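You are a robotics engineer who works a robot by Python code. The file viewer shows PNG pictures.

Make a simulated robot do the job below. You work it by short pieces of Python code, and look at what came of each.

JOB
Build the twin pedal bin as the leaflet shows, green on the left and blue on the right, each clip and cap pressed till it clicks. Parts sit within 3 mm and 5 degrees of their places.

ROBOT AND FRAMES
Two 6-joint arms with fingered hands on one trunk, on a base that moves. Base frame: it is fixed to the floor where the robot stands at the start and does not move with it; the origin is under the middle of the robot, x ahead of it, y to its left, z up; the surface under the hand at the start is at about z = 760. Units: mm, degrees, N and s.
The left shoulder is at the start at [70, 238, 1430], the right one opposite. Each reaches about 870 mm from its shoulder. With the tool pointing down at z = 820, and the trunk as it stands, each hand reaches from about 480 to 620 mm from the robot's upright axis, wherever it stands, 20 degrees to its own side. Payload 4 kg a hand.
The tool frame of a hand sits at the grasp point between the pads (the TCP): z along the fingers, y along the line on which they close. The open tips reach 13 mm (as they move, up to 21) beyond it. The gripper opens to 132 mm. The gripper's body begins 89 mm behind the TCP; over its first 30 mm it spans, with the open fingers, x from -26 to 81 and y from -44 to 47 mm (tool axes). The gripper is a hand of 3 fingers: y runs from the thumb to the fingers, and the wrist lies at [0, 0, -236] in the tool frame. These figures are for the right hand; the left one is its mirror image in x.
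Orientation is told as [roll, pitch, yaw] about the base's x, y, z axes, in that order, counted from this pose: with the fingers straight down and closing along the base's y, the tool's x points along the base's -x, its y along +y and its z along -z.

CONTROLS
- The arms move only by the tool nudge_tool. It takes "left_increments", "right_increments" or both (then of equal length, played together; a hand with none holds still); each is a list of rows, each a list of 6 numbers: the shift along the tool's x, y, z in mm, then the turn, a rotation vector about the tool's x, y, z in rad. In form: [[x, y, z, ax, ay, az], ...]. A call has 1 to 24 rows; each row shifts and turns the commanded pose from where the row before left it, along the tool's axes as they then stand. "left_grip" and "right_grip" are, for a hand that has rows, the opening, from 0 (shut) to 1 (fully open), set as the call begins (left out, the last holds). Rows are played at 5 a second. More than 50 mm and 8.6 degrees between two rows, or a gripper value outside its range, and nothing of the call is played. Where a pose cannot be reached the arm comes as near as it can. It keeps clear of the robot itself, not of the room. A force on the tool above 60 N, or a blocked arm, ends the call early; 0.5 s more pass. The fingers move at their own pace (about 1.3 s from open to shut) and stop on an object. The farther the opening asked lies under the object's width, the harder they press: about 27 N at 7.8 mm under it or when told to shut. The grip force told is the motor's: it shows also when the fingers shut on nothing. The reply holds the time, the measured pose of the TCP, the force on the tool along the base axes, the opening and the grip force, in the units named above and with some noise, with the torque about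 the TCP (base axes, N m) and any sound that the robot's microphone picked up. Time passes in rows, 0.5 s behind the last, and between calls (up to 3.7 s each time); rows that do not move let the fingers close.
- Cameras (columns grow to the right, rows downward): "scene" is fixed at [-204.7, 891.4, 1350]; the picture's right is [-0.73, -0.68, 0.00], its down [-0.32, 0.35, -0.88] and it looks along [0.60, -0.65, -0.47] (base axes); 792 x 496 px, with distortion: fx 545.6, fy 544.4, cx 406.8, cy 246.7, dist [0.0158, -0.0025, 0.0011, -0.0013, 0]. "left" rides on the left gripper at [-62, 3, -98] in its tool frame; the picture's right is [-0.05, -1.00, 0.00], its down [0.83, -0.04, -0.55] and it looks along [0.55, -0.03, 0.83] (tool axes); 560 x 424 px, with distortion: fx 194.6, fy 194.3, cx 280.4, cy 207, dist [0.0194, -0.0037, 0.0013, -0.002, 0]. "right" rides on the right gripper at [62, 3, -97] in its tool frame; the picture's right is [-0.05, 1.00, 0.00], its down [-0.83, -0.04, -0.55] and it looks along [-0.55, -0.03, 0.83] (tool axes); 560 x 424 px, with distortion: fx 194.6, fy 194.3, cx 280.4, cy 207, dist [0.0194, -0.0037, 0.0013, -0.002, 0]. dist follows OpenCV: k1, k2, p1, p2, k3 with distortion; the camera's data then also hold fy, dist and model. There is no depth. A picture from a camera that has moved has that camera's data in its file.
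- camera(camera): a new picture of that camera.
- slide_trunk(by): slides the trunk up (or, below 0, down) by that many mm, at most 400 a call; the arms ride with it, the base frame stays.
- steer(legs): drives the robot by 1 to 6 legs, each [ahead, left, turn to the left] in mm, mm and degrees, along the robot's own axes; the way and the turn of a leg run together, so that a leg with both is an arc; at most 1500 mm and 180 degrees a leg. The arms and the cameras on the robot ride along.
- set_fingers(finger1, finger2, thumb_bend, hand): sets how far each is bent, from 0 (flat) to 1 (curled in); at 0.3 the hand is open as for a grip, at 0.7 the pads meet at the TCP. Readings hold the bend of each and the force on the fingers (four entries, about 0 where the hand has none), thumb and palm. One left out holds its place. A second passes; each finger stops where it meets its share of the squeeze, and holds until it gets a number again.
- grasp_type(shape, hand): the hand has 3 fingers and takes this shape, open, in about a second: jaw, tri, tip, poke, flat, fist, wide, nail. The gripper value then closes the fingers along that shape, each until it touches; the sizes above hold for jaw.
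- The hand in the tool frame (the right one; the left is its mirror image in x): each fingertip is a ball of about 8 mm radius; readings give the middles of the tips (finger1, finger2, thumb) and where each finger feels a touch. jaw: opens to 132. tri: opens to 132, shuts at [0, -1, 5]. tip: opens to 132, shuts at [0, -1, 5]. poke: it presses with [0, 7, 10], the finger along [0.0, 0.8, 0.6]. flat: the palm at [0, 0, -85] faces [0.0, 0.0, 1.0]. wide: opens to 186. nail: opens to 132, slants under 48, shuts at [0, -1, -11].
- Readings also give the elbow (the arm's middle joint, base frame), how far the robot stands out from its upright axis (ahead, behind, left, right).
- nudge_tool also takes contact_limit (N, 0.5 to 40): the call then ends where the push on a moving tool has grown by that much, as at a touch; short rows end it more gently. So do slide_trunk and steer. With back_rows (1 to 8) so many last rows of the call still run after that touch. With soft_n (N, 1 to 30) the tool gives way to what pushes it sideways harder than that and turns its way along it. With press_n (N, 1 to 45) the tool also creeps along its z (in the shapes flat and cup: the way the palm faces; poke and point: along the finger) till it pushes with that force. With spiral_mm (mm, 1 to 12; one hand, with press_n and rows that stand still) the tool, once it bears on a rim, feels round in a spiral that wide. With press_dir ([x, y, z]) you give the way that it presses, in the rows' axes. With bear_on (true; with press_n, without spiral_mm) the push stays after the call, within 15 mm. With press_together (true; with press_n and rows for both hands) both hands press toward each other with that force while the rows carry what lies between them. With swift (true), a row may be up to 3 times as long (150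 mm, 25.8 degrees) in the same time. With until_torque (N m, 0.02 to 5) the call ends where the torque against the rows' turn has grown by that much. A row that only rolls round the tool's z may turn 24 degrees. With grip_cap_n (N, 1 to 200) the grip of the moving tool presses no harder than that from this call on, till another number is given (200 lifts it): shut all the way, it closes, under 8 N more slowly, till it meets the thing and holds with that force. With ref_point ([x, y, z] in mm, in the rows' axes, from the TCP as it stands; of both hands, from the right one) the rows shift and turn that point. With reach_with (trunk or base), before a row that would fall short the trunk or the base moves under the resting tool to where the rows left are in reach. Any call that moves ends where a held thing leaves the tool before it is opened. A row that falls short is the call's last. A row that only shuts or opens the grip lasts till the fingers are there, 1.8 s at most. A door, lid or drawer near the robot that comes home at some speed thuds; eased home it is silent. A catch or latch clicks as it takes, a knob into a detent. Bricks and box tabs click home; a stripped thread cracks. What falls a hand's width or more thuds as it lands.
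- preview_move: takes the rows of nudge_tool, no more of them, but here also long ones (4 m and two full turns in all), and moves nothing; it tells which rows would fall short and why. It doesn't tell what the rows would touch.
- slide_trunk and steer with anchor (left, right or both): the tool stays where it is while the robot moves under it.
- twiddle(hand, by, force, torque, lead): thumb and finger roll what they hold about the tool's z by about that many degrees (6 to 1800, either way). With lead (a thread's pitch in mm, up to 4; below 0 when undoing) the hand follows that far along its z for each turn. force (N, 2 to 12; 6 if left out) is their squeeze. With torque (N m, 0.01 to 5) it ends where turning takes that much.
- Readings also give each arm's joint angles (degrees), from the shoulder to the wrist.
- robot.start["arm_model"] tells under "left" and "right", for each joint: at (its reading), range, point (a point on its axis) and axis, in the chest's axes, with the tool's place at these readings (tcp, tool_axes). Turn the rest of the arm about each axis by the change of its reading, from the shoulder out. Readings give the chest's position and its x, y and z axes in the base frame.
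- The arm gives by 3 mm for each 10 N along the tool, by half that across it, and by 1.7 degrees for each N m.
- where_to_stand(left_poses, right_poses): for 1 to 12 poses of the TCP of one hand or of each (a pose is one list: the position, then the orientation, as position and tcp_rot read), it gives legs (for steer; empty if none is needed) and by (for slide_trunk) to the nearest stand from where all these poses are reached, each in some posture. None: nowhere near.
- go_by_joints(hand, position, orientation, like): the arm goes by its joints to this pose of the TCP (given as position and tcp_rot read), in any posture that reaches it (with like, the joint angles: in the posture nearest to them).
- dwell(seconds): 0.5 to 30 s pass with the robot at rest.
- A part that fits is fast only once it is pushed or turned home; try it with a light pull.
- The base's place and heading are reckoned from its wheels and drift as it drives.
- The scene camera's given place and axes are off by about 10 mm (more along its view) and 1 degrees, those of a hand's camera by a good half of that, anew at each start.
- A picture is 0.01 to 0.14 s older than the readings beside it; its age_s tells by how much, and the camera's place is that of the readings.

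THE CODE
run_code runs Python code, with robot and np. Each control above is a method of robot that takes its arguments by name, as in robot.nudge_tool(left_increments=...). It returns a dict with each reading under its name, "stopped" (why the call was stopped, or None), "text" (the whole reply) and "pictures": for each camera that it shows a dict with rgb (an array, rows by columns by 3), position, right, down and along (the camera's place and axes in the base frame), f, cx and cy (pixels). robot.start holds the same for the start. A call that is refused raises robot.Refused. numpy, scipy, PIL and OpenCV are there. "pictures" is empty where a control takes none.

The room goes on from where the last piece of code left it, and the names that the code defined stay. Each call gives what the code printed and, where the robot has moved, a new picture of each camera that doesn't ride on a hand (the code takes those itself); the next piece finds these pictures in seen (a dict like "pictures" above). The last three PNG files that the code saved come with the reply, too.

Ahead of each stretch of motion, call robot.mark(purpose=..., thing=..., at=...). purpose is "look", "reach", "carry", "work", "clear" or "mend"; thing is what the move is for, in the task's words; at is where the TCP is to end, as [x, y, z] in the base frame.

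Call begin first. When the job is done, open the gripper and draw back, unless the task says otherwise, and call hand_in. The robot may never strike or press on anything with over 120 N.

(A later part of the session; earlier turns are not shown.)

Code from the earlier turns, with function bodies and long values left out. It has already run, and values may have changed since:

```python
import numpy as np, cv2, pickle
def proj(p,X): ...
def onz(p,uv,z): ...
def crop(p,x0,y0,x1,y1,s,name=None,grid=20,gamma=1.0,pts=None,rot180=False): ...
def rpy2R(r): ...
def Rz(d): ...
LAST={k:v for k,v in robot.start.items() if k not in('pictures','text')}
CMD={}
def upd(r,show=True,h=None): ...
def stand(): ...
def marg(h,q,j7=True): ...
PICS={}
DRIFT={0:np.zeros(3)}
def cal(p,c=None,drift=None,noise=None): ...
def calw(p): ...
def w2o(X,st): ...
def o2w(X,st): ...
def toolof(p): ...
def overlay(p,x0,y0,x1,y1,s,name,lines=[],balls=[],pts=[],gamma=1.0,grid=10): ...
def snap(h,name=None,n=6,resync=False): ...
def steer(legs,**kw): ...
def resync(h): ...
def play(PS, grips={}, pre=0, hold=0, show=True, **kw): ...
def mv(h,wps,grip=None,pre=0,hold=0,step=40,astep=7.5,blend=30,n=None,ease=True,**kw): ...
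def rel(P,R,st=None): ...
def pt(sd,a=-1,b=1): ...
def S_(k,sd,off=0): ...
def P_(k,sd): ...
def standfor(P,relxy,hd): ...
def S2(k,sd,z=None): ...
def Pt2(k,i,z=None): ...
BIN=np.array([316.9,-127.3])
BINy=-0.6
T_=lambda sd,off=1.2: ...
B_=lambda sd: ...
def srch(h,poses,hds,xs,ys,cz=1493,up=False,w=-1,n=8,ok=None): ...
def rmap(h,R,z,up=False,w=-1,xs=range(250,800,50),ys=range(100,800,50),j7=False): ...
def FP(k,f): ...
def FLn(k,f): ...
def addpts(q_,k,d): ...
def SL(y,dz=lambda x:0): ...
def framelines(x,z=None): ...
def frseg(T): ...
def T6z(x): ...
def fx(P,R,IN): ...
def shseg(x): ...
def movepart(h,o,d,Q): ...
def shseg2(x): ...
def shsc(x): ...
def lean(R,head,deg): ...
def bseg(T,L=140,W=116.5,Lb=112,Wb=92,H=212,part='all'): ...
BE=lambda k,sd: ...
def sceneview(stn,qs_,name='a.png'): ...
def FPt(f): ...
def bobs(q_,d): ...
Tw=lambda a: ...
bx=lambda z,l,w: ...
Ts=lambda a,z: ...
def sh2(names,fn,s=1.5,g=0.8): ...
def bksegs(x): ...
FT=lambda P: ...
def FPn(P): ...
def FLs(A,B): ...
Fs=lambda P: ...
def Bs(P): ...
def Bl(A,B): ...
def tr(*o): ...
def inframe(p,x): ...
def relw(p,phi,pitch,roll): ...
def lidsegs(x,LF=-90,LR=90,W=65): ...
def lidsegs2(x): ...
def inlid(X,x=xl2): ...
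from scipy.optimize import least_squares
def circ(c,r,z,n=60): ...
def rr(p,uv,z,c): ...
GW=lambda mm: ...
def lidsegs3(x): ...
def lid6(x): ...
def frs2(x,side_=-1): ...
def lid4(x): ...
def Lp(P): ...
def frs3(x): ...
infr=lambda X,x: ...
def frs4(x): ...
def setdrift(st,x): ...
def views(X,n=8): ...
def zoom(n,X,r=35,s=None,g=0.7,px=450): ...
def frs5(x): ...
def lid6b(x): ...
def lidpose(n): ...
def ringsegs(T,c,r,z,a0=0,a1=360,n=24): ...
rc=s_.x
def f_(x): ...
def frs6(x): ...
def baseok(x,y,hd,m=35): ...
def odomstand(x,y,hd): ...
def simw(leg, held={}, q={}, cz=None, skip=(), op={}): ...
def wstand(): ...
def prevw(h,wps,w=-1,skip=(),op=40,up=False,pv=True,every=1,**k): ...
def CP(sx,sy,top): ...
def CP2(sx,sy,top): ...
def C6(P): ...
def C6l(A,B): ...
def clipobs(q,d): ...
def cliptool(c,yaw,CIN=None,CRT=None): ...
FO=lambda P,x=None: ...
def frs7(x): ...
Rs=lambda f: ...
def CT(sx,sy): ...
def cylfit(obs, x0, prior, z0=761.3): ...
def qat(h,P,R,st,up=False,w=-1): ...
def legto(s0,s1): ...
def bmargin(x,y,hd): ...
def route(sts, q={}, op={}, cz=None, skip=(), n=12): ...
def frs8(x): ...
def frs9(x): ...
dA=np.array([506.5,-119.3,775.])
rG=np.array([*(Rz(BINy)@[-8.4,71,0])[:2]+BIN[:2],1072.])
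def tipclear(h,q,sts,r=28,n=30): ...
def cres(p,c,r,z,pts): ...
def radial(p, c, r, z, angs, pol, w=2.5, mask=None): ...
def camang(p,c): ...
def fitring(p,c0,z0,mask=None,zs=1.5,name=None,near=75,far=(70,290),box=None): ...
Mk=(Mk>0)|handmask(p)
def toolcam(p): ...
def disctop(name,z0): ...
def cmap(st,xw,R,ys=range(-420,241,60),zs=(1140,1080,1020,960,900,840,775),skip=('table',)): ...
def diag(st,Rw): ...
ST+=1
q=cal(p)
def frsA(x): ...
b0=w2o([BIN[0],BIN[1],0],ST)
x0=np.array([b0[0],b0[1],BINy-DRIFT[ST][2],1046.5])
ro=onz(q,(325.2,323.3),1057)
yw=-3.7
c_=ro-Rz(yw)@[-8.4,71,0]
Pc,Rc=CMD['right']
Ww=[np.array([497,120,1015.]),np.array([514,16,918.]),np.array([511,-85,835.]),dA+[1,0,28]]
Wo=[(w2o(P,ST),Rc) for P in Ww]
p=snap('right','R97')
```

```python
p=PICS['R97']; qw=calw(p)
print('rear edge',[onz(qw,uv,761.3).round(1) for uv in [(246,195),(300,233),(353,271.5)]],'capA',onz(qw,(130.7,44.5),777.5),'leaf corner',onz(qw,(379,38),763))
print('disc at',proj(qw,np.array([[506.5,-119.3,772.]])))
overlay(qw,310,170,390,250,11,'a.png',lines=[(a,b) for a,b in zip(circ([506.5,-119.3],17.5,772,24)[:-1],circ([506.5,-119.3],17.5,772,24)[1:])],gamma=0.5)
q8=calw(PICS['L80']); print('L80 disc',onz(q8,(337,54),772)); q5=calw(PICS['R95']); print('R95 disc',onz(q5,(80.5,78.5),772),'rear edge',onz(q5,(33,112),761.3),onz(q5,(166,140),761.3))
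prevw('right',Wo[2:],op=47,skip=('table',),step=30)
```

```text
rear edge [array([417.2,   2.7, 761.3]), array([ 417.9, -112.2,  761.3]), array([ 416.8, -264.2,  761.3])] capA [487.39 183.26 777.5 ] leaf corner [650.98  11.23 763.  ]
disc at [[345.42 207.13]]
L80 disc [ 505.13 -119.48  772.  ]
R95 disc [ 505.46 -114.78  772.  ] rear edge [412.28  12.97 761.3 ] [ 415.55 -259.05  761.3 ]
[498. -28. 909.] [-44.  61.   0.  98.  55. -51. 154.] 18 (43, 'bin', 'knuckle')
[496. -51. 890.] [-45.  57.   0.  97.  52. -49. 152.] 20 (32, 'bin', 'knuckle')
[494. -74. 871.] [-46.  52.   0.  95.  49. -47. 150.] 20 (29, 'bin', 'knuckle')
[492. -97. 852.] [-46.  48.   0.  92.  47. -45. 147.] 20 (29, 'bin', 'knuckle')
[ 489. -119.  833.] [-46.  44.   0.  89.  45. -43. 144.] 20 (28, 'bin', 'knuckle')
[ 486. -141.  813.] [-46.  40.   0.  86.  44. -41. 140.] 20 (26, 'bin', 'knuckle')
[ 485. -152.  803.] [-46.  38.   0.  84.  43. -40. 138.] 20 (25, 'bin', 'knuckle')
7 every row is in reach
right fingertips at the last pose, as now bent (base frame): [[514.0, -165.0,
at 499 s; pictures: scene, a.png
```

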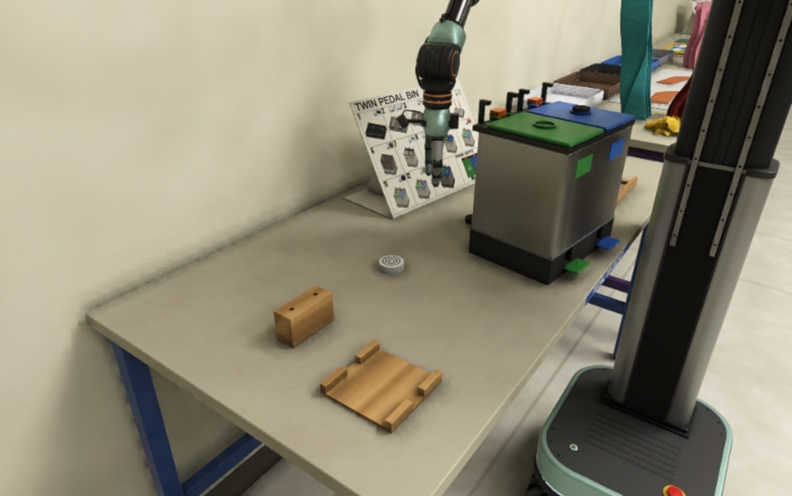

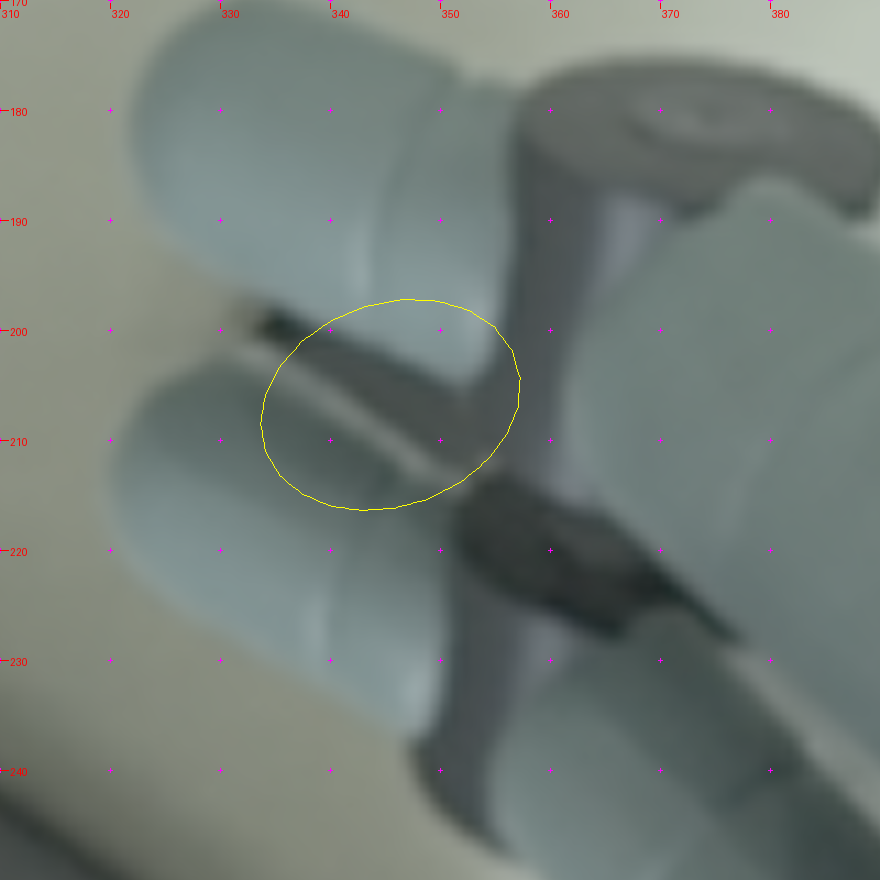

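```python
r=mv('right',Wo[2:],step=25)
p=snap('right','R98'); crop(p,220,130,340,250,8,'a.png',grid=10,gamma=0.6)
```

```text
right t 501.8 pos [ 486.8 -150.2  802. ] err [ 2.07  1.54 -1.  ] [ 0.2  0.  -0. ] F [0.1, -0.3, -0.5] M [0.03, 0.0, 0.0] w 47.1 ff [0.0, 0.1, 0.0, 0.0, 0.1, 0.1] q [-45.8, 38.9, 0.0, 83.5, 44.0, -39.3, 138.0] 
R98 tool [ 485.8  -149.93  802.59] [  -0.1    -0.17 -138.22] minus cmd [ 1.07  1.81 -0.41]
at 502 s; pictures: scene, a.png
```

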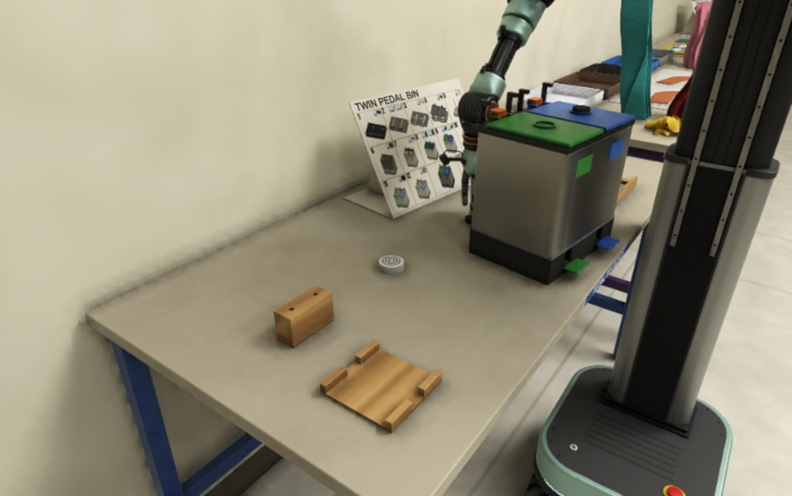

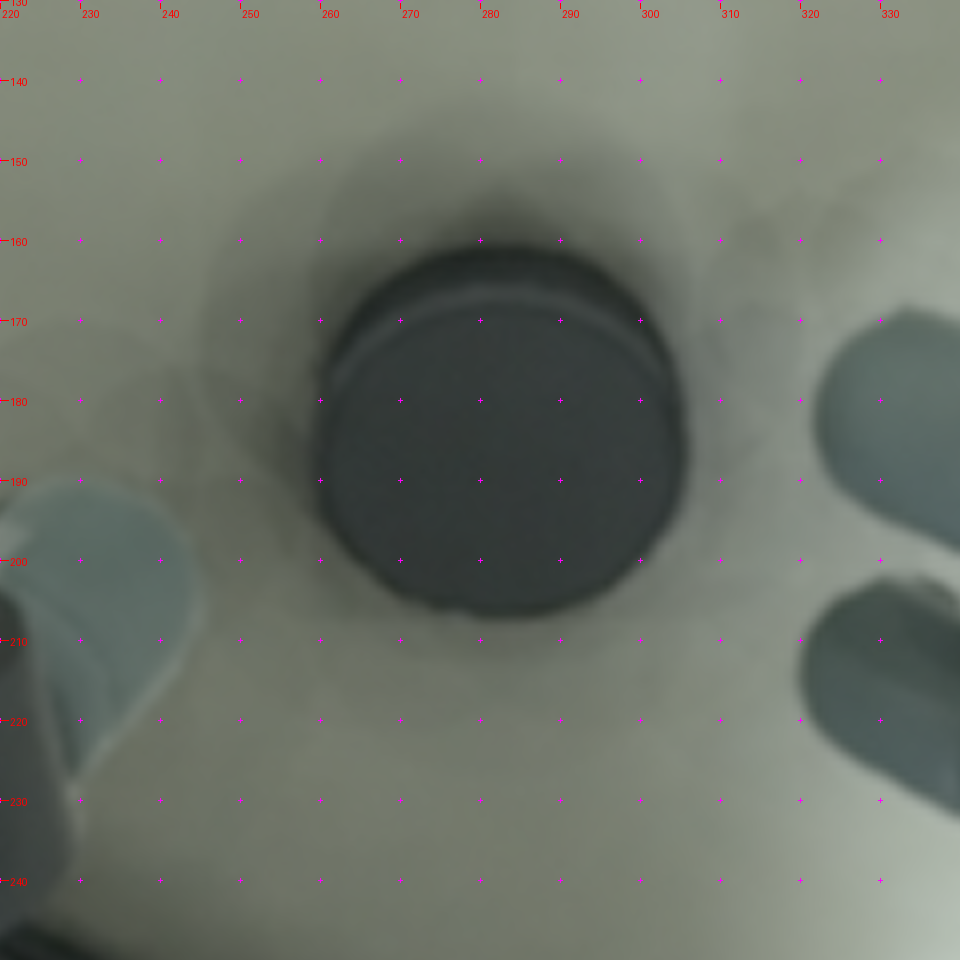

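```python
p=PICS['R98']; q=cal(p); Pm,Rm=toolof(p)
x1=cylfit([(q,[(258.9,186),(306.0,187),(282,165.2),(270,169.0),(295,169.0)],[(282,160.3),(272,162.7),(292,162.1)])],[484,-152,17.6,10.5],[9,9,1,1])
x2=cylfit([(q,[(283,207.4),(270,204.6),(295,204.5)],[])],[x1[0],x1[1],16.3,12.8],[9,9,.01,.01])
cA=(x1[:2]*2+x2[:2])/3; print((np.array([*cA,761.3])-Pm)@Rm)
Pc,Rc=CMD['right']; tgt=np.array([*cA,773.0])-Rm@[0,1.4,0]; dP=tgt-Pm; print(dP)
if np.abs(dP[:2]).max()<7:
    r=mv('right',[(Pc+dP*[1,1,0.5],Rc),(Pc+dP,Rc)],step=7,contact_limit=4,blend=5)
    p=snap('right','R99'); crop(p,220,140,340,260,8,'a.png',grid=10,gamma=0.6)
```

```text
[ 482.73 -152.99   17.56   10.45] [0.0, 0.0, 0.4, -0.2, -0.2, -0.0, -0.1, 0.1]
[ 482.66 -153.04   16.3    12.8 ] [-0.3, 0.2, 0.2]
[-4.24  0.31 41.3 ]
[ -4.03  -2.04 -29.58]
right t 503.9 pos [ 480.8 -152.2  774. ] err [0.09 1.57 0.58] [ 0.  -0.1 -0.1] F [-0.6, -0.6, 0.9] M [-0.04, -0.02, 0.01] w 47.2 ff [1.4, 0.0, 0.1, 0.1, 0.1, 0.0] q [-40.6, 34.0, 0.0, 76.4, 43.0, -38.7, 132.3] [[12.4, 30.4, 14.2], None, None]
STOPPED stopped in row 6 (right hand): the force on the tool changed by as much as was asked; the commanded pose now lies on the row's line, as far along as the tool got
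R99 tool [ 481.76 -151.43  774.25] [  -0.01   -0.23 -138.32] minus cmd [0.48 0.38 0.13]
at 504 s; pictures: scene, a.png
```

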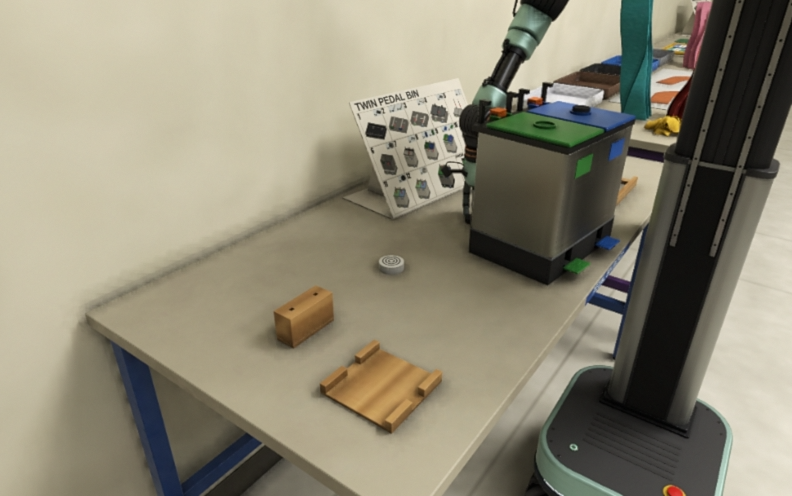

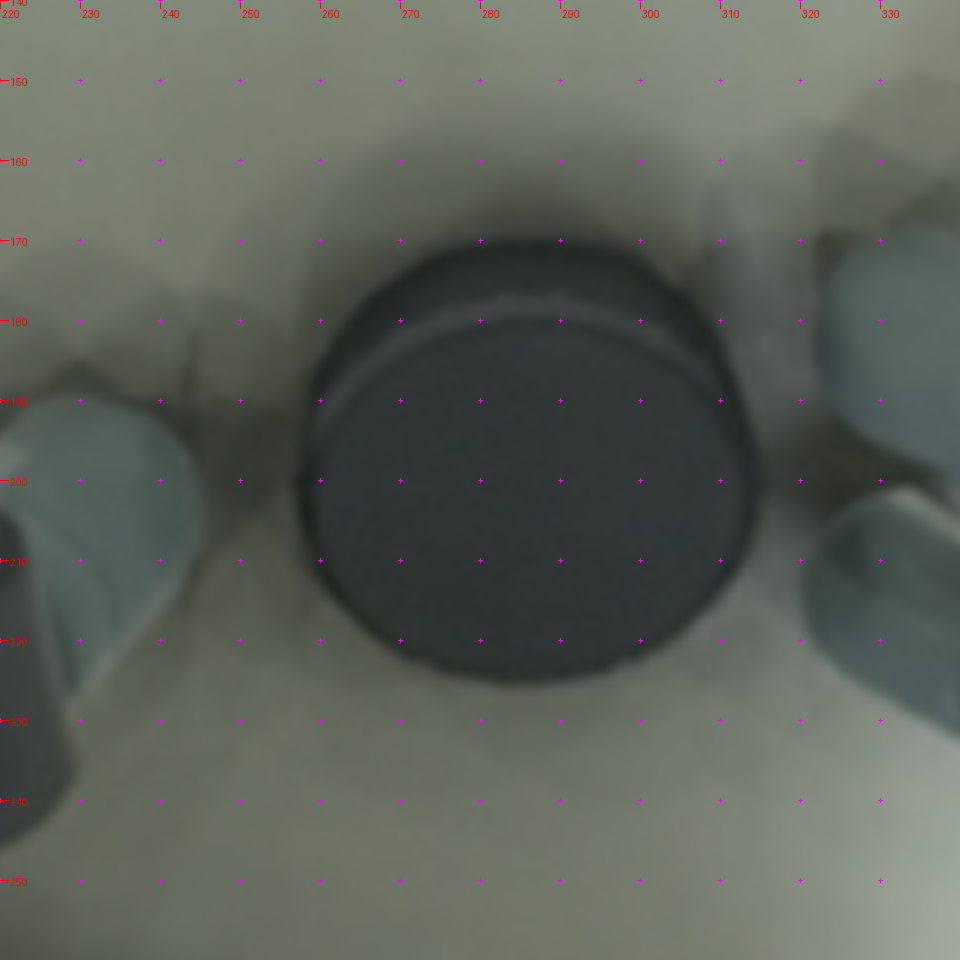

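```python
Pc,Rc=CMD['right']
r=play({'right':[(Pc,Rc)]},{'right':GW(22)},hold=4,grip_cap_n=8)
p=snap('right','R100'); crop(p,220,140,340,260,8,'a.png',grid=10,gamma=0.6); print(LAST['right_fingertips'],LAST['right_grasp_force'])
Ptop_,_=rel([425,-515,1118],np.eye(3))
Wb=[(Pc+[0,0,26],Rc)]+[(w2o(P,ST),Rc) for P in [np.array([511,-85,835.]),np.array([514,16,918.]),np.array([497,120,1015.])]]+[(Ptop_,Rc)]
prevw('right',Wb,op=30,skip=('table',),step=34,every=2)
for hd in (100,80,60,45,30):
    stQ=standfor(rG,(425,-515),hd); qR=qat('right',Ptop_,Rc,stand()); l,b=route([stQ],q={'right':qR},n=30)
    print(hd,np.round(stQ),np.round(l),b,tipclear('right',qR,[stQ]),[round(marg('right',qat('right',rG+[0,0,z],rpy2R([0,0,hd-235]),stQ+(1492,)))) for z in (0,46)])
```

```text
right t 505.4 pos [ 480.4 -151.8  775.3] err [-0.88  0.02  1.17] [0.1 0.  0.2] F [0.13, -0.45, 1.04] M [0.03, -0.01, 0.01] w 28.5 ff [3.4, 3.1, 0.0, 0.1, 6.0, 0.0] q [-40.5, 34.0, 0.0, 76.3, 43.1, -38.7, 132.2] [[8.9, 17.1, 7.9], [-8.2, 16.5, 6.2], [0.2, -15.1, 5.5]]
R100 tool [ 480.8  -149.94  773.84] [  -0.17   -0.21 -138.16] minus cmd [-0.47  1.88 -0.28]
[[12.1, 22.2, 5.2], [-11.6, 22.1, 5.0], [-0.4, -21.1, 3.4]] 7.9
[ 481. -151.  790.] [-43.  36.   0.  81.  42. -40. 136.] 23 (22, 'bin', 'wrist')
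[ 490. -111.  840.] [-47.  46.   0.  91.  46. -44. 145.] 19 (31, 'post1', 'wrist')
[495. -62. 881.] [-46.  55.   0.  96.  50. -48. 151.] 20 (34, 'post0', 'wrist')
[497. -12. 923.] [-43.  64.   0. 100.  57. -52. 155.] 17 (44, 'bin', 'hand')
[493.  36. 967.] [-39.  71.   0. 102.  63. -56. 158.] 14 (58, 'bin', 'hand')
[ 488.   83. 1011.] [-30.  72.   0. 102.  66. -65. 158.] 14 (99, 'bin', 'dist')
[ 487.  127. 1058.] [-17.  69.   0. 101.  67. -78. 155.] 17 (131, 'bin', 'dist')
[ 487.  171. 1106.] [ -1.  62.   0.  97.  62. -93. 151.] 21 (180, 'bin', 'dist')
[ 487.  182. 1118.] [  3.  60.   0.  96.  61. -96. 149.] 19 (189, 'post1', 'elbow')
16 every row is in reach
right fingertips at the last pose, as now bent (base frame): [[510.0, 173.0, 1
100 [-124. -564.  100.] [[-241.  221.    1.]] {'base': (69, 'col'), 'left': (534, 'bin', 'upper'), 'right': (36, 'post0', 'dist')} ((28, 'post0'), [[491.0, 214.0, 1118.0], [453.0, 158.0, 1118.0], [416.0, 102.0, 1118.0], [378.0, 47.0, 1118.0], [340.0, -9.0, 1118.0]]) [21, 19]
80 [-272. -385.   80.] [[-98. 325. -19.]] {'base': (69, 'col'), 'left': (534, 'bin', 'upper'), 'right': (33, 'post0', 'dist')} ((17, 'post0'), [[491.0, 214.0, 1118.0], [461.0, 153.0, 1118.0], [427.0, 95.0, 1118.0], [389.0, 39.0, 1118.0], [347.0, -14.0, 1118.0]]) [21, 19]
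60 [-349. -167.   60.] [[ 50. 426. -39.]] {'base': (69, 'col'), 'left': (534, 'bin', 'upper'), 'right': (32, 'post0', 'dist')} ((11, 'post0'), [[491.0, 214.0, 1118.0], [470.0, 149.0, 1118.0], [439.0, 87.0, 1118.0], [400.0, 31.0, 1118.0], [353.0, -20.0, 1118.0]]) [21, 19]
45 [-355.    7.   45.] [[164. 498. -54.]] {'base': (69, 'col'), 'left': (534, 'bin', 'upper'), 'right': (32, 'post0', 'dist')} ((11, 'post0'), [[491.0, 214.0, 1118.0], [476.0, 146.0, 1118.0], [448.0, 82.0, 1118.0], [408.0, 24.0, 1118.0], [358.0, -24.0, 1118.0]]) [21, 19]
30 [-316.  177.   30.] [[281. 567. -69.]] {'base': (69, 'col'), 'left': (488, 'table', 'dist'), 'right': (32, 'post0', 'dist')} ((11, 'post0'), [[491.0, 214.0, 1118.0], [483.0, 143.0, 1118.0], [458.0, 76.0, 1118.0], [417.0, 18.0, 1118.0], [362.0, -29.0, 1118.0]]) [21, 19]
at 505 s; pictures: scene, a.png
```

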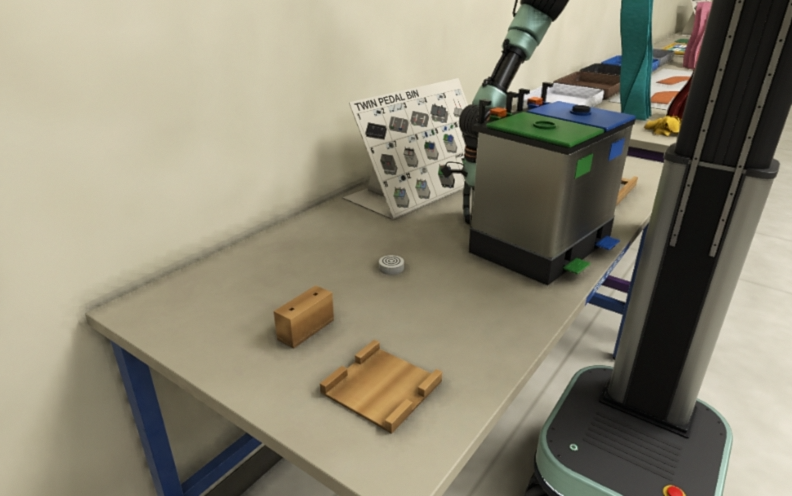

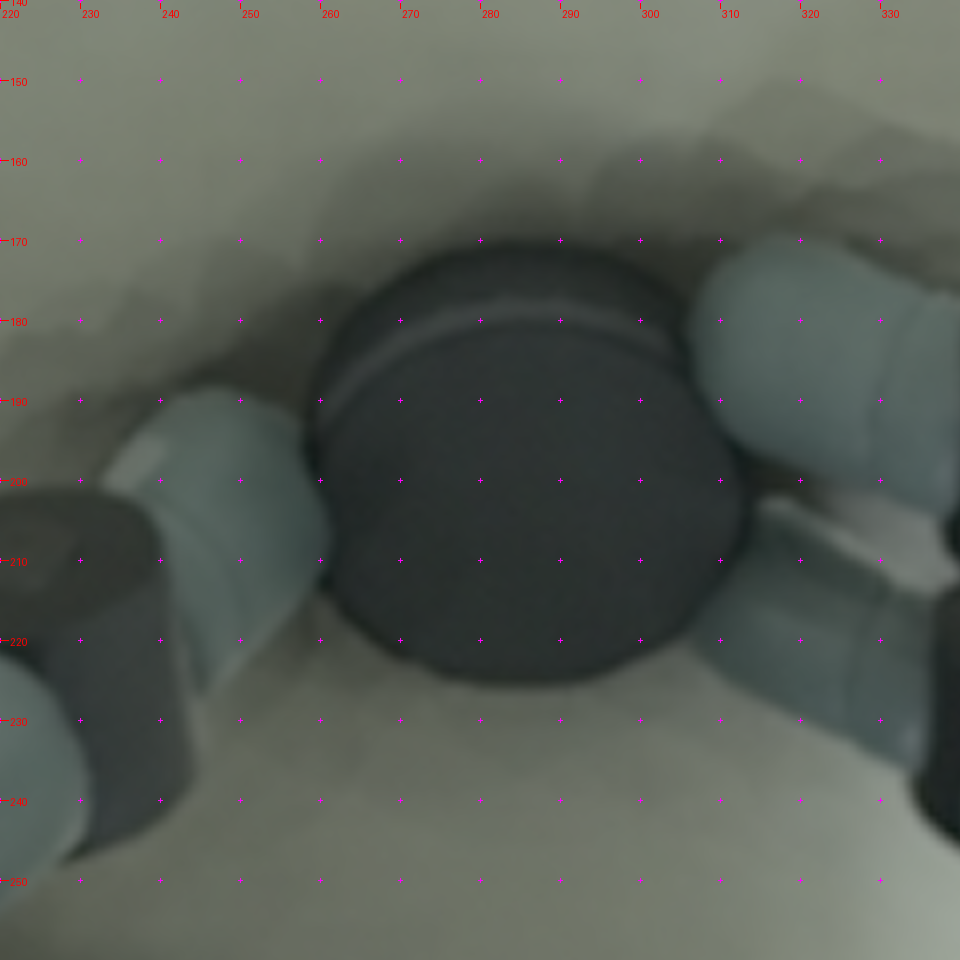

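```python
Ptop_,_=rel([425,-515,1132],np.eye(3)); Wb[-1]=(Ptop_,Rc)
robot.mark(purpose='carry',thing='second filter disc',at=[float(v) for v in Ptop_])
r=mv('right',Wb,step=30)
p=snap('right','R101'); crop(p,220,140,340,260,8,'a.png',grid=10,gamma=0.6)
stQ=standfor(rG,(425,-515),70); l,b=route([stQ],n=30); print(np.round(stQ),np.round(l),b,tipclear('right',LAST['right_joint angles'],[stQ]))
```

```text
right t 509.5 pos [ 488.   183.6 1131.8] err [ 1.45  1.45 -0.2 ] [0.  0.1 0.2] F [0.3, -0.1, -1.0] M [0.04, -0.05, -0.01] w 27.8 ff [3.1, 3.1, 0.0, 0.0, 5.8, 0.0] q [2.0, 64.4, 0.0, 97.2, 65.0, -94.9, 151.1] [[8.4, 16.7, 5.7], [-8.6, 16.7, 5.3], [0.1, -14.4, 5.1]]
R101 tool [ 488.53  184.07 1132.08] [  -0.2    -0.33 -138.29] minus cmd [1.97 1.93 0.08]
[-320. -279.   70.] [[-25. 376. -29.]] {'base': (69, 'col'), 'left': (535, 'bin', 'upper'), 'right': (50, 'post0', 'dist')} ((29, 'post0'), [[494.0, 212.0, 1136.0], [468.0, 149.0, 1136.0], [436.0, 88.0, 1136.0], [397.0, 32.0, 1136.0], [352.0, -20.0, 1136.0]])
at 509 s; pictures: scene, a.png
```

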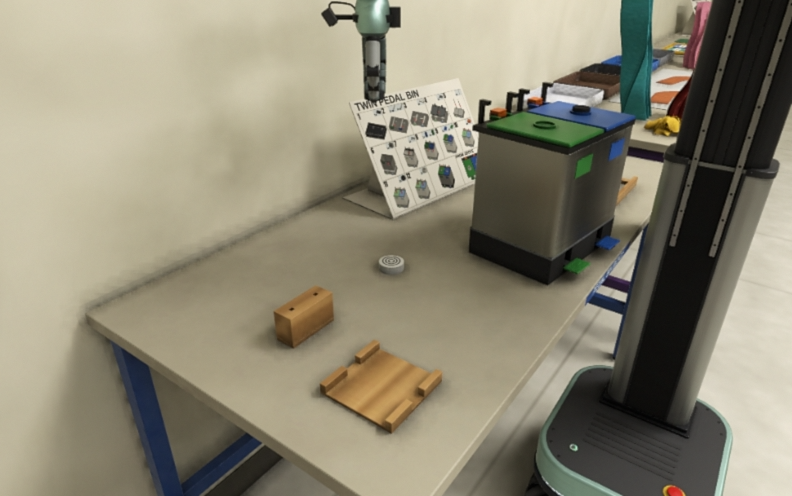

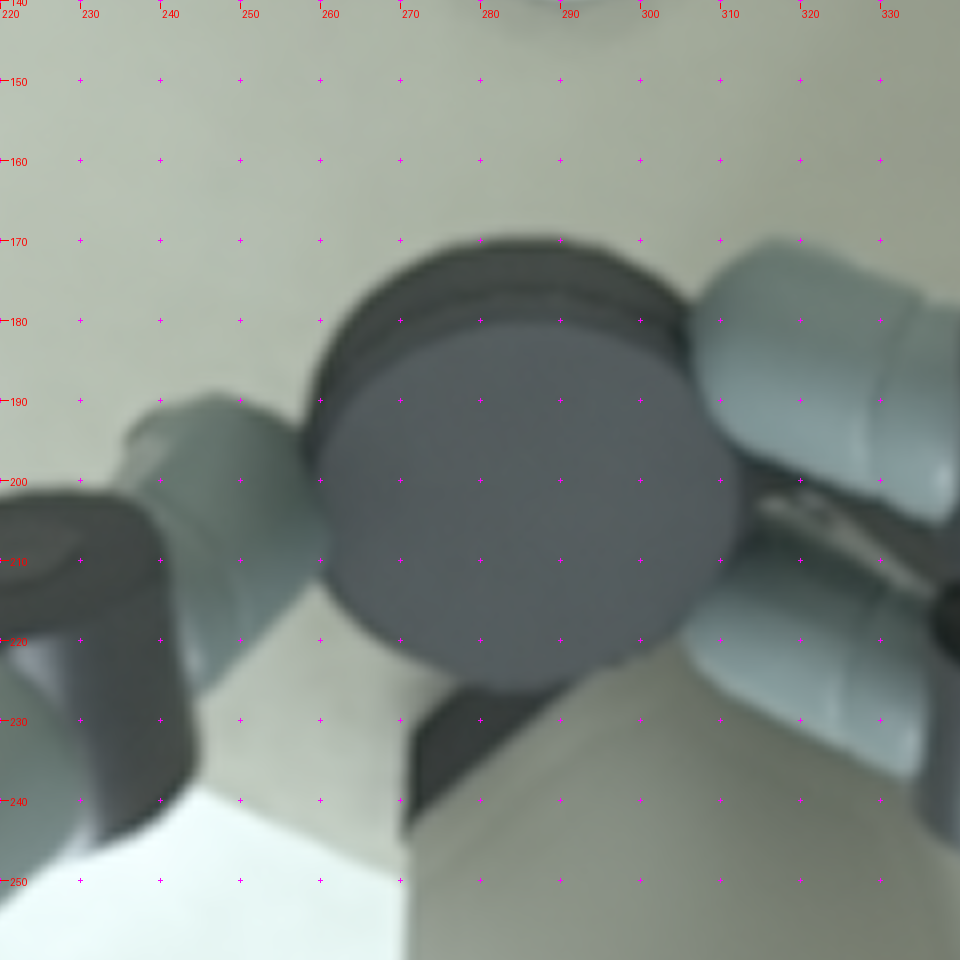

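```python
robot.mark(purpose='carry',thing='second filter disc',at=[float(v) for v in w2o([rG[0],rG[1],1132],ST)])
r=steer(l); ST+=1; DRIFT[ST]=DRIFT[ST-1].copy(); print(r['stopped'],stand(),wstand())
r=upd(robot.dwell(seconds=0.8),False)
p=snap('right','R102'); crop(p,0,0,560,424,2,'a.png'); crop(p,220,100,340,240,7,'b.png',grid=10)
```

```text
time: 512.1 | left_position: [-631.9, 336.4, 1127.8] | left_tcp_rot: [0.4, -2.5, -171.5] | left_force: [0.1, 0.2, 0.3] | left_moment: [0.02, -0.01, 0.0] | left_gripper_width: 71.4 | left_grasp_force: 0.1 | left_finger forces: [0.0, 0.1, 0.0, 0.0, 0.0, 0.1] | left_fingertips: [[-11.8, 43.6, 5.5], [11.3, 43.9, 6.2], [0.0, -45.3, 2.8]] | left_joint angles: [10.1, 53.3, 0.0, 95.7, 52.6, -105.2, -143.9] | right_position: [296.2, -82.4, 1131.3] | right_tcp_rot: [-0.2, -0.3, -167.9] | right_force: [0.4, -0.1, 0.4] | right_moment: [0.01, 0.02, 0.0] | right_gripper_width: 27.8 | right_grasp_force: 7.9 | right_finger forces: [3.1, 3.0, 0.0, 0.0, 5.9, 0.0] | right_fingertips: [[12.1, 22.2, 5.2], [-11.6, 22.1, 5.0], [-0.4, -21.1, 3.4]] | right_touch: [[7.9, 17.0, 5.2], [-7.8, 15.9, 5.0], [0.6, -15.0, 4.2]] | right_joint angles: [1.7, 64.6, 0.0, 97.4, 65.2, -94.7, 151.4] | robot x, y, heading: [-348.9, -267.2, 66.6] | chest position: [-343.1, -264.4, 1491.3] | stops so far: 1
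   left meas-cmd [-1.96  1.21 -1.52] [-0.74  0.11  0.31]
   right meas-cmd [ 3.67 -0.71 -0.7 ] [0.16 0.17 0.16]
None (-348.9, -267.2, 66.6, 1491.3) (np.float64(-318.66794387775747), np.float64(-279.67443335403084), np.float64(69.69999999999999), 1491.3)
R102 tool [ 293.7   -80.96 1132.1 ] [  -0.12   -0.36 -167.85] minus cmd [1.16 0.72 0.1 ]
at 513 s; pictures: scene, a.png, b.png
```

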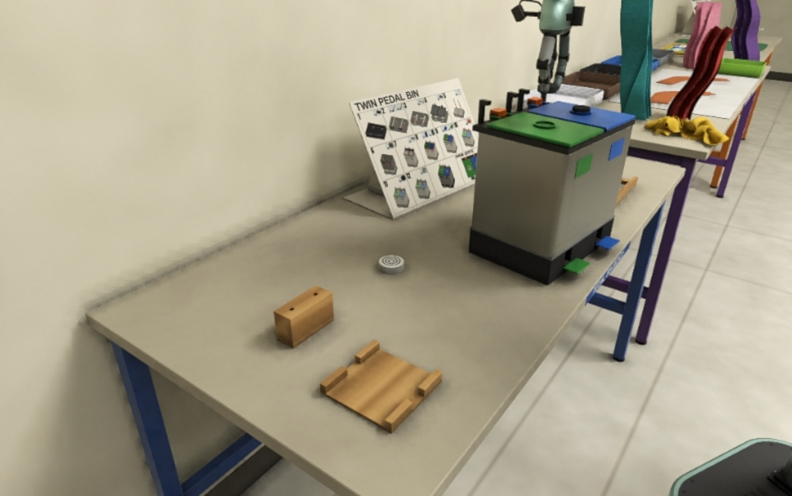

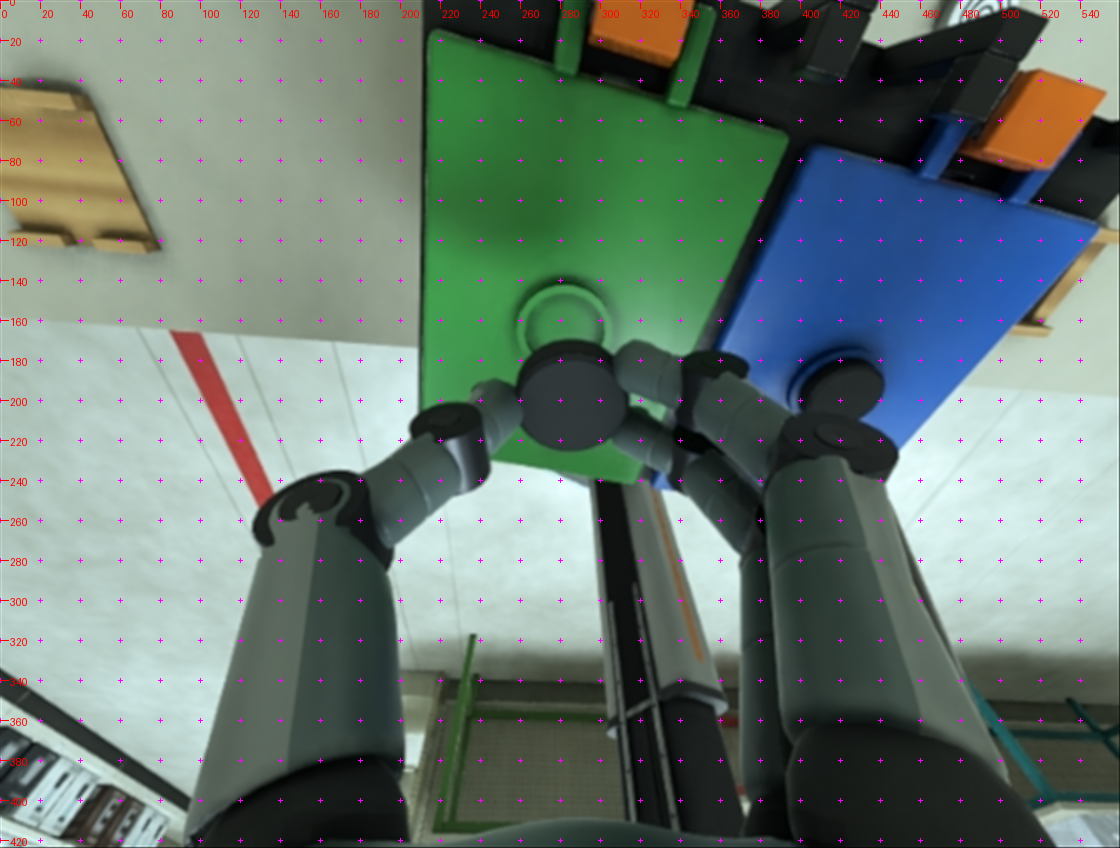

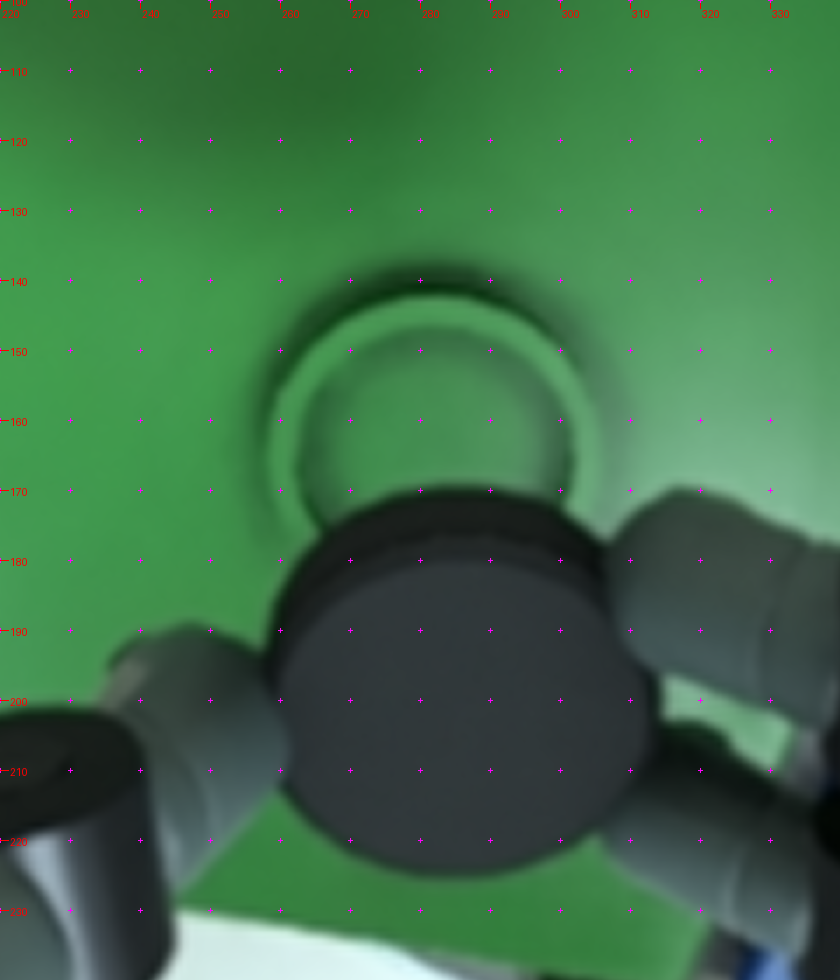

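```python
p=PICS['R102']; q=cal(p); Pm,Rm=toolof(p)
xr3=fitring(q,onz(q,(282,165.5),1058),1058.3,Mk,zs=1.0,name='b.png')
DIN=np.array([0.8,1.65,13.5]); Pc,Rc=CMD['right']
tgt=np.array([xr3[0],xr3[1],1066.5])-Rm@DIN; dP=tgt-Pm; print(dP)
robot.mark(purpose='carry',thing='second filter disc',at=[float(tgt[0]),float(tgt[1]),1072])
r=mv('right',[(Pc+dP*[1,1,0.55],Rc),(Pc+dP,Rc)],step=14,blend=10)
p=snap('right','R103'); q=cal(p); Pm,Rm=toolof(p)
xr4=fitring(q,xr3,1058.3,Mk,zs=1.0,name='a.png'); dc=Pm+Rm@DIN; print('disc bottom',dc,'ring-disc',xr4-dc,(xr4-dc)@Rm)
```

```text
ring [ 288.71  -82.12 1057.92] 21 11 rms 0.19
[ -6.03   0.28 -52.09]
right t 514.8 pos [ 287.8  -80.7 1082. ] err [1.3  0.7  2.09] [ 0.  -0.1  0.3] F [0.5, 0.2, -0.9] M [-0.03, 0.0, -0.03] w 27.8 ff [3.0, 3.0, 0.0, 0.1, 5.7, 0.1] q [0.3, 57.3, 0.0, 94.6, 57.6, -92.6, 148.5] [[7.3, 16.7, 6.0], [-8.2, 16.2, 3.6], [-0.1, -14.8, 4.8]]
R103 tool [ 287.15  -80.32 1080.98] [  -0.21   -0.25 -167.91] minus cmd [0.65 1.08 1.07]
ring [ 289.68  -82.16 1058.86] 13 2 rms 0.31
disc bottom [ 288.21  -81.74 1067.47] ring-disc [ 1.47 -0.42 -8.61] [1.38 0.75 8.6 ]
at 515 s; pictures: scene, b.png, a.png
```

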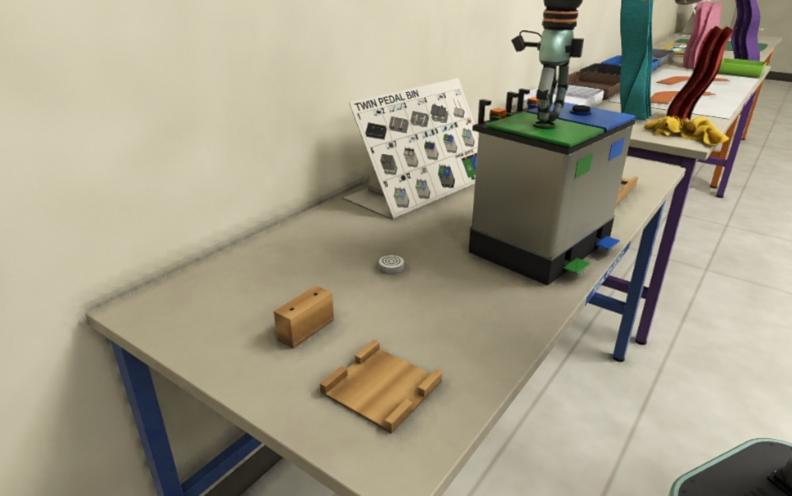

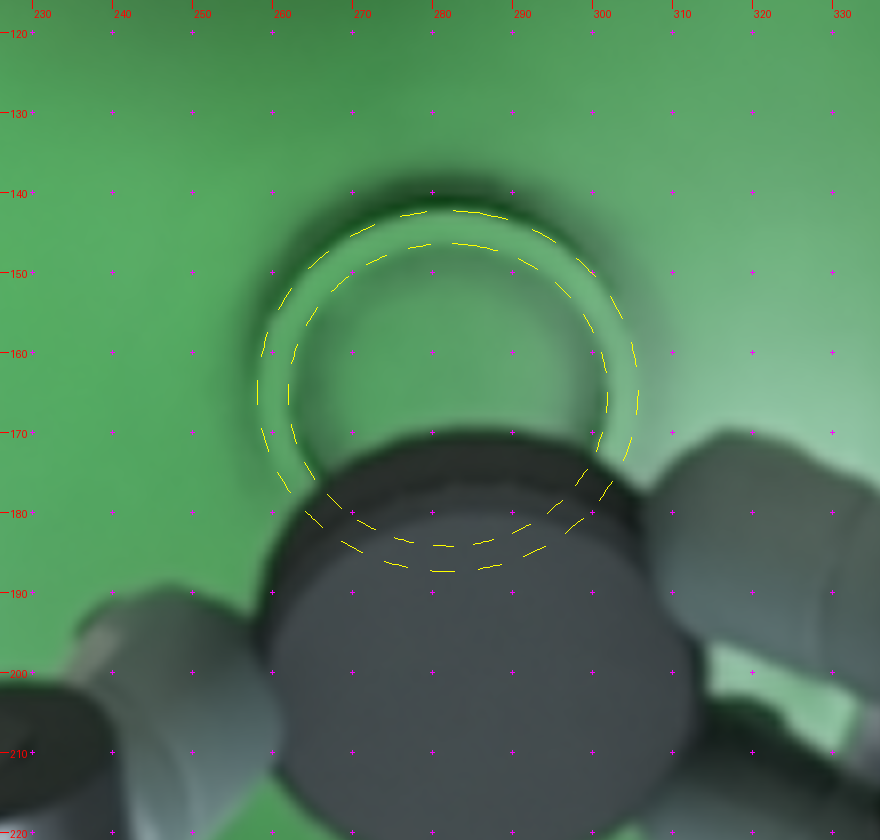

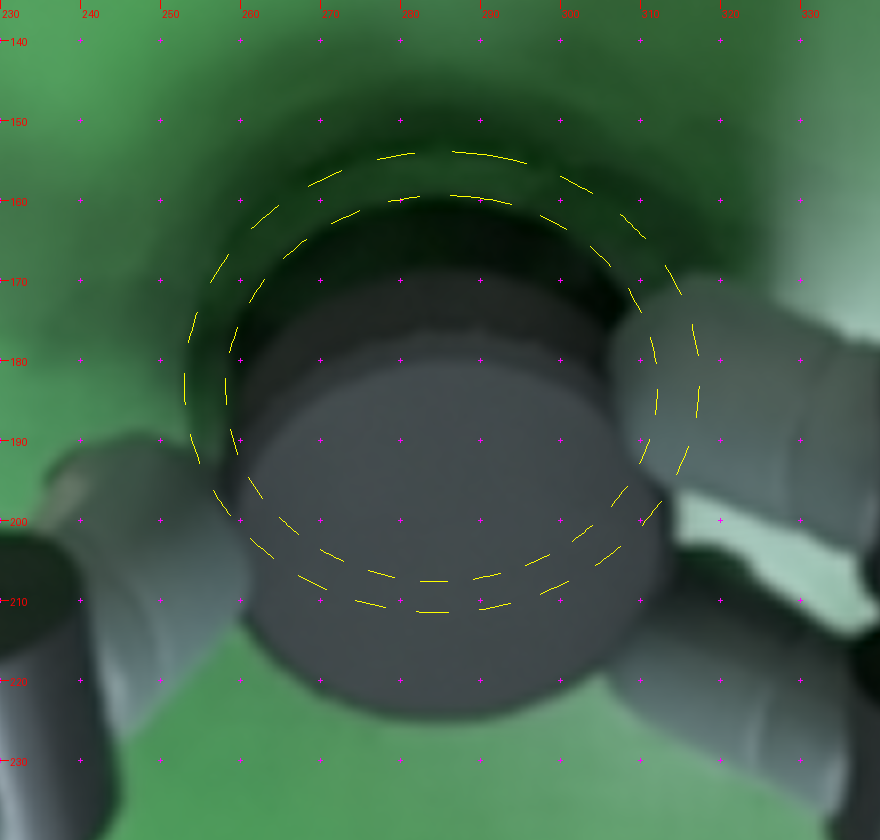

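```python
Pc,Rc=CMD['right']; d=Rm@[1.1,0.5,0]; d[2]=0
ps=[(Pc+d*f+[0,0,-z],Rc) for f,z in [(0.7,2),(1,4.5),(1,6.5),(1,8),(1,9),(1,10),(1,11),(1,12),(1,13),(1,14)]]
r=play({'right':ps},contact_limit=2)
p=snap('right','R104'); k,_=toolcam(p)
for z in (-13.5,):
    A=radial(k,[-0.8,1.6],22.2,z,180+np.arange(-45,45,5),-1,2.5); B=radial(k,[-0.8,1.6],18.65,z,180+np.arange(-45,45,5),+1,2.0)
    s=least_squares(lambda y:np.array(cres(k,y[:2],22.2,z,A)+cres(k,y[:2],18.65,z,B))/.3,[-1,1.4],loss='soft_l1',diff_step=1e-3); print(z,s.x,len(A),len(B),(s.fun*.3).round(1).tolist())
C=[circ(s.x,r_,-13.5,48) for r_ in (22.2,18.65)]
overlay(k,240,150,330,235,11,'a.png',lines=[(c_[i],c_[i+1]) for c_ in C for i in range(0,47,2)],gamma=0.45)
```

```text
right t 516.8 pos [ 287.1  -82.  1071.7] err [-0.58 -0.34  5.79] [-0.   0.   0.2] F [0.7, -0.4, 0.0] M [0.01, -0.01, 0.02] w 27.8 ff [3.7, 3.2, 0.0, 0.1, 6.1, 0.1] q [0.3, 56.2, 0.0, 93.5, 56.5, -92.2, 147.5] [[8.4, 17.0, 5.1], [-8.7, 16.9, 6.0], [0.2, -14.8, 5.0]]
STOPPED stopped in row 7 (right hand): the force on the tool changed by as much as was asked; the commanded pose now lies on the row's line, as far along as the tool got
R104 tool [ 289.3   -81.66 1071.88] [  -0.04   -0.26 -167.85] minus cmd [1.1  0.17 0.09]
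-13.5 [-1.46  1.33] 17 18 [0.9, 0.9, 1.1, 1.0, 0.0, 0.4, 0.1, 0.5, 0.8, 0.3, -0.3, 0.2, 0.2, -0.1, -0.1, -0.1, 0.2, -0.1, -0.4, -0.5, -0.5, -0.5, -0.4, -0.2, -0.4, -0.5, -0.1, -0.1, -0.1, -0.0, -0.0, -0.2, -0.0, 0.1, 0.2]
at 517 s; pictures: scene, a.png
```

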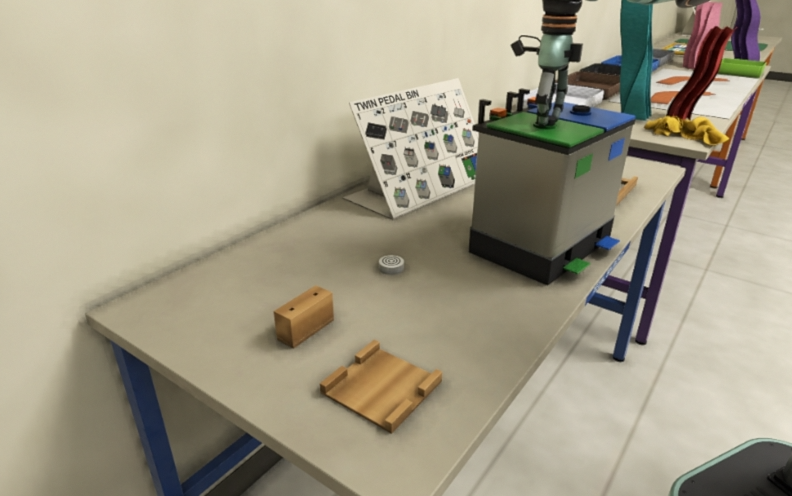

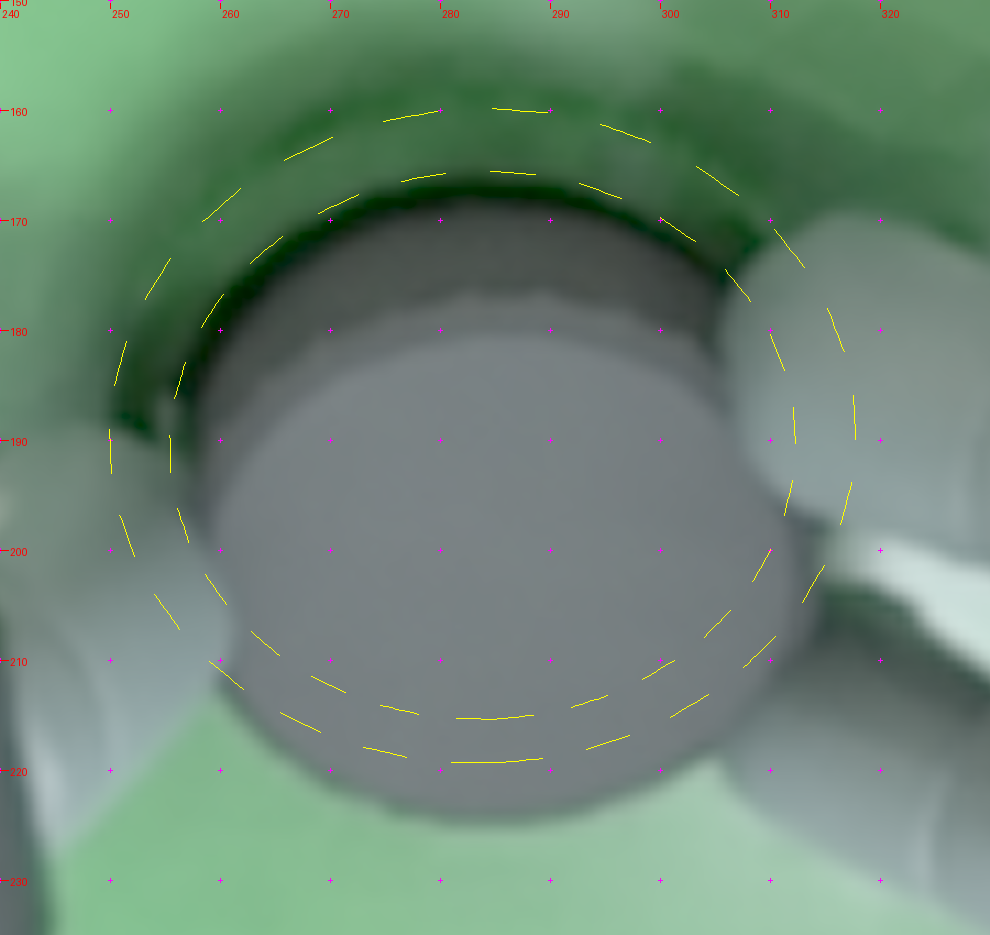

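```python
Pc,Rc=CMD['right']
r=play({'right':[(Pc,Rc)]},{'right':GW(42)},hold=2)
p=snap('right','R105'); k,_=toolcam(p); crop(p,240,150,330,235,11,'a.png',grid=10,gamma=0.45)
```

```text
right t 518.3 pos [ 287.2  -82.  1071.7] err [-1.   -0.17 -0.09] [-0. -0. -0.] F [0.04, -0.05, -0.05] M [0.01, 0.0, -0.02] w 42.5 ff [0.0, 0.0, 0.0, 0.1, 0.1, 0.1] q [0.3, 56.2, 0.0, 93.5, 56.5, -92.1, 147.5] 
R105 tool [ 289.34  -81.64 1071.85] [  -0.05   -0.23 -167.85] minus cmd [1.14 0.19 0.06]
at 518 s; pictures: scene, a.png
```

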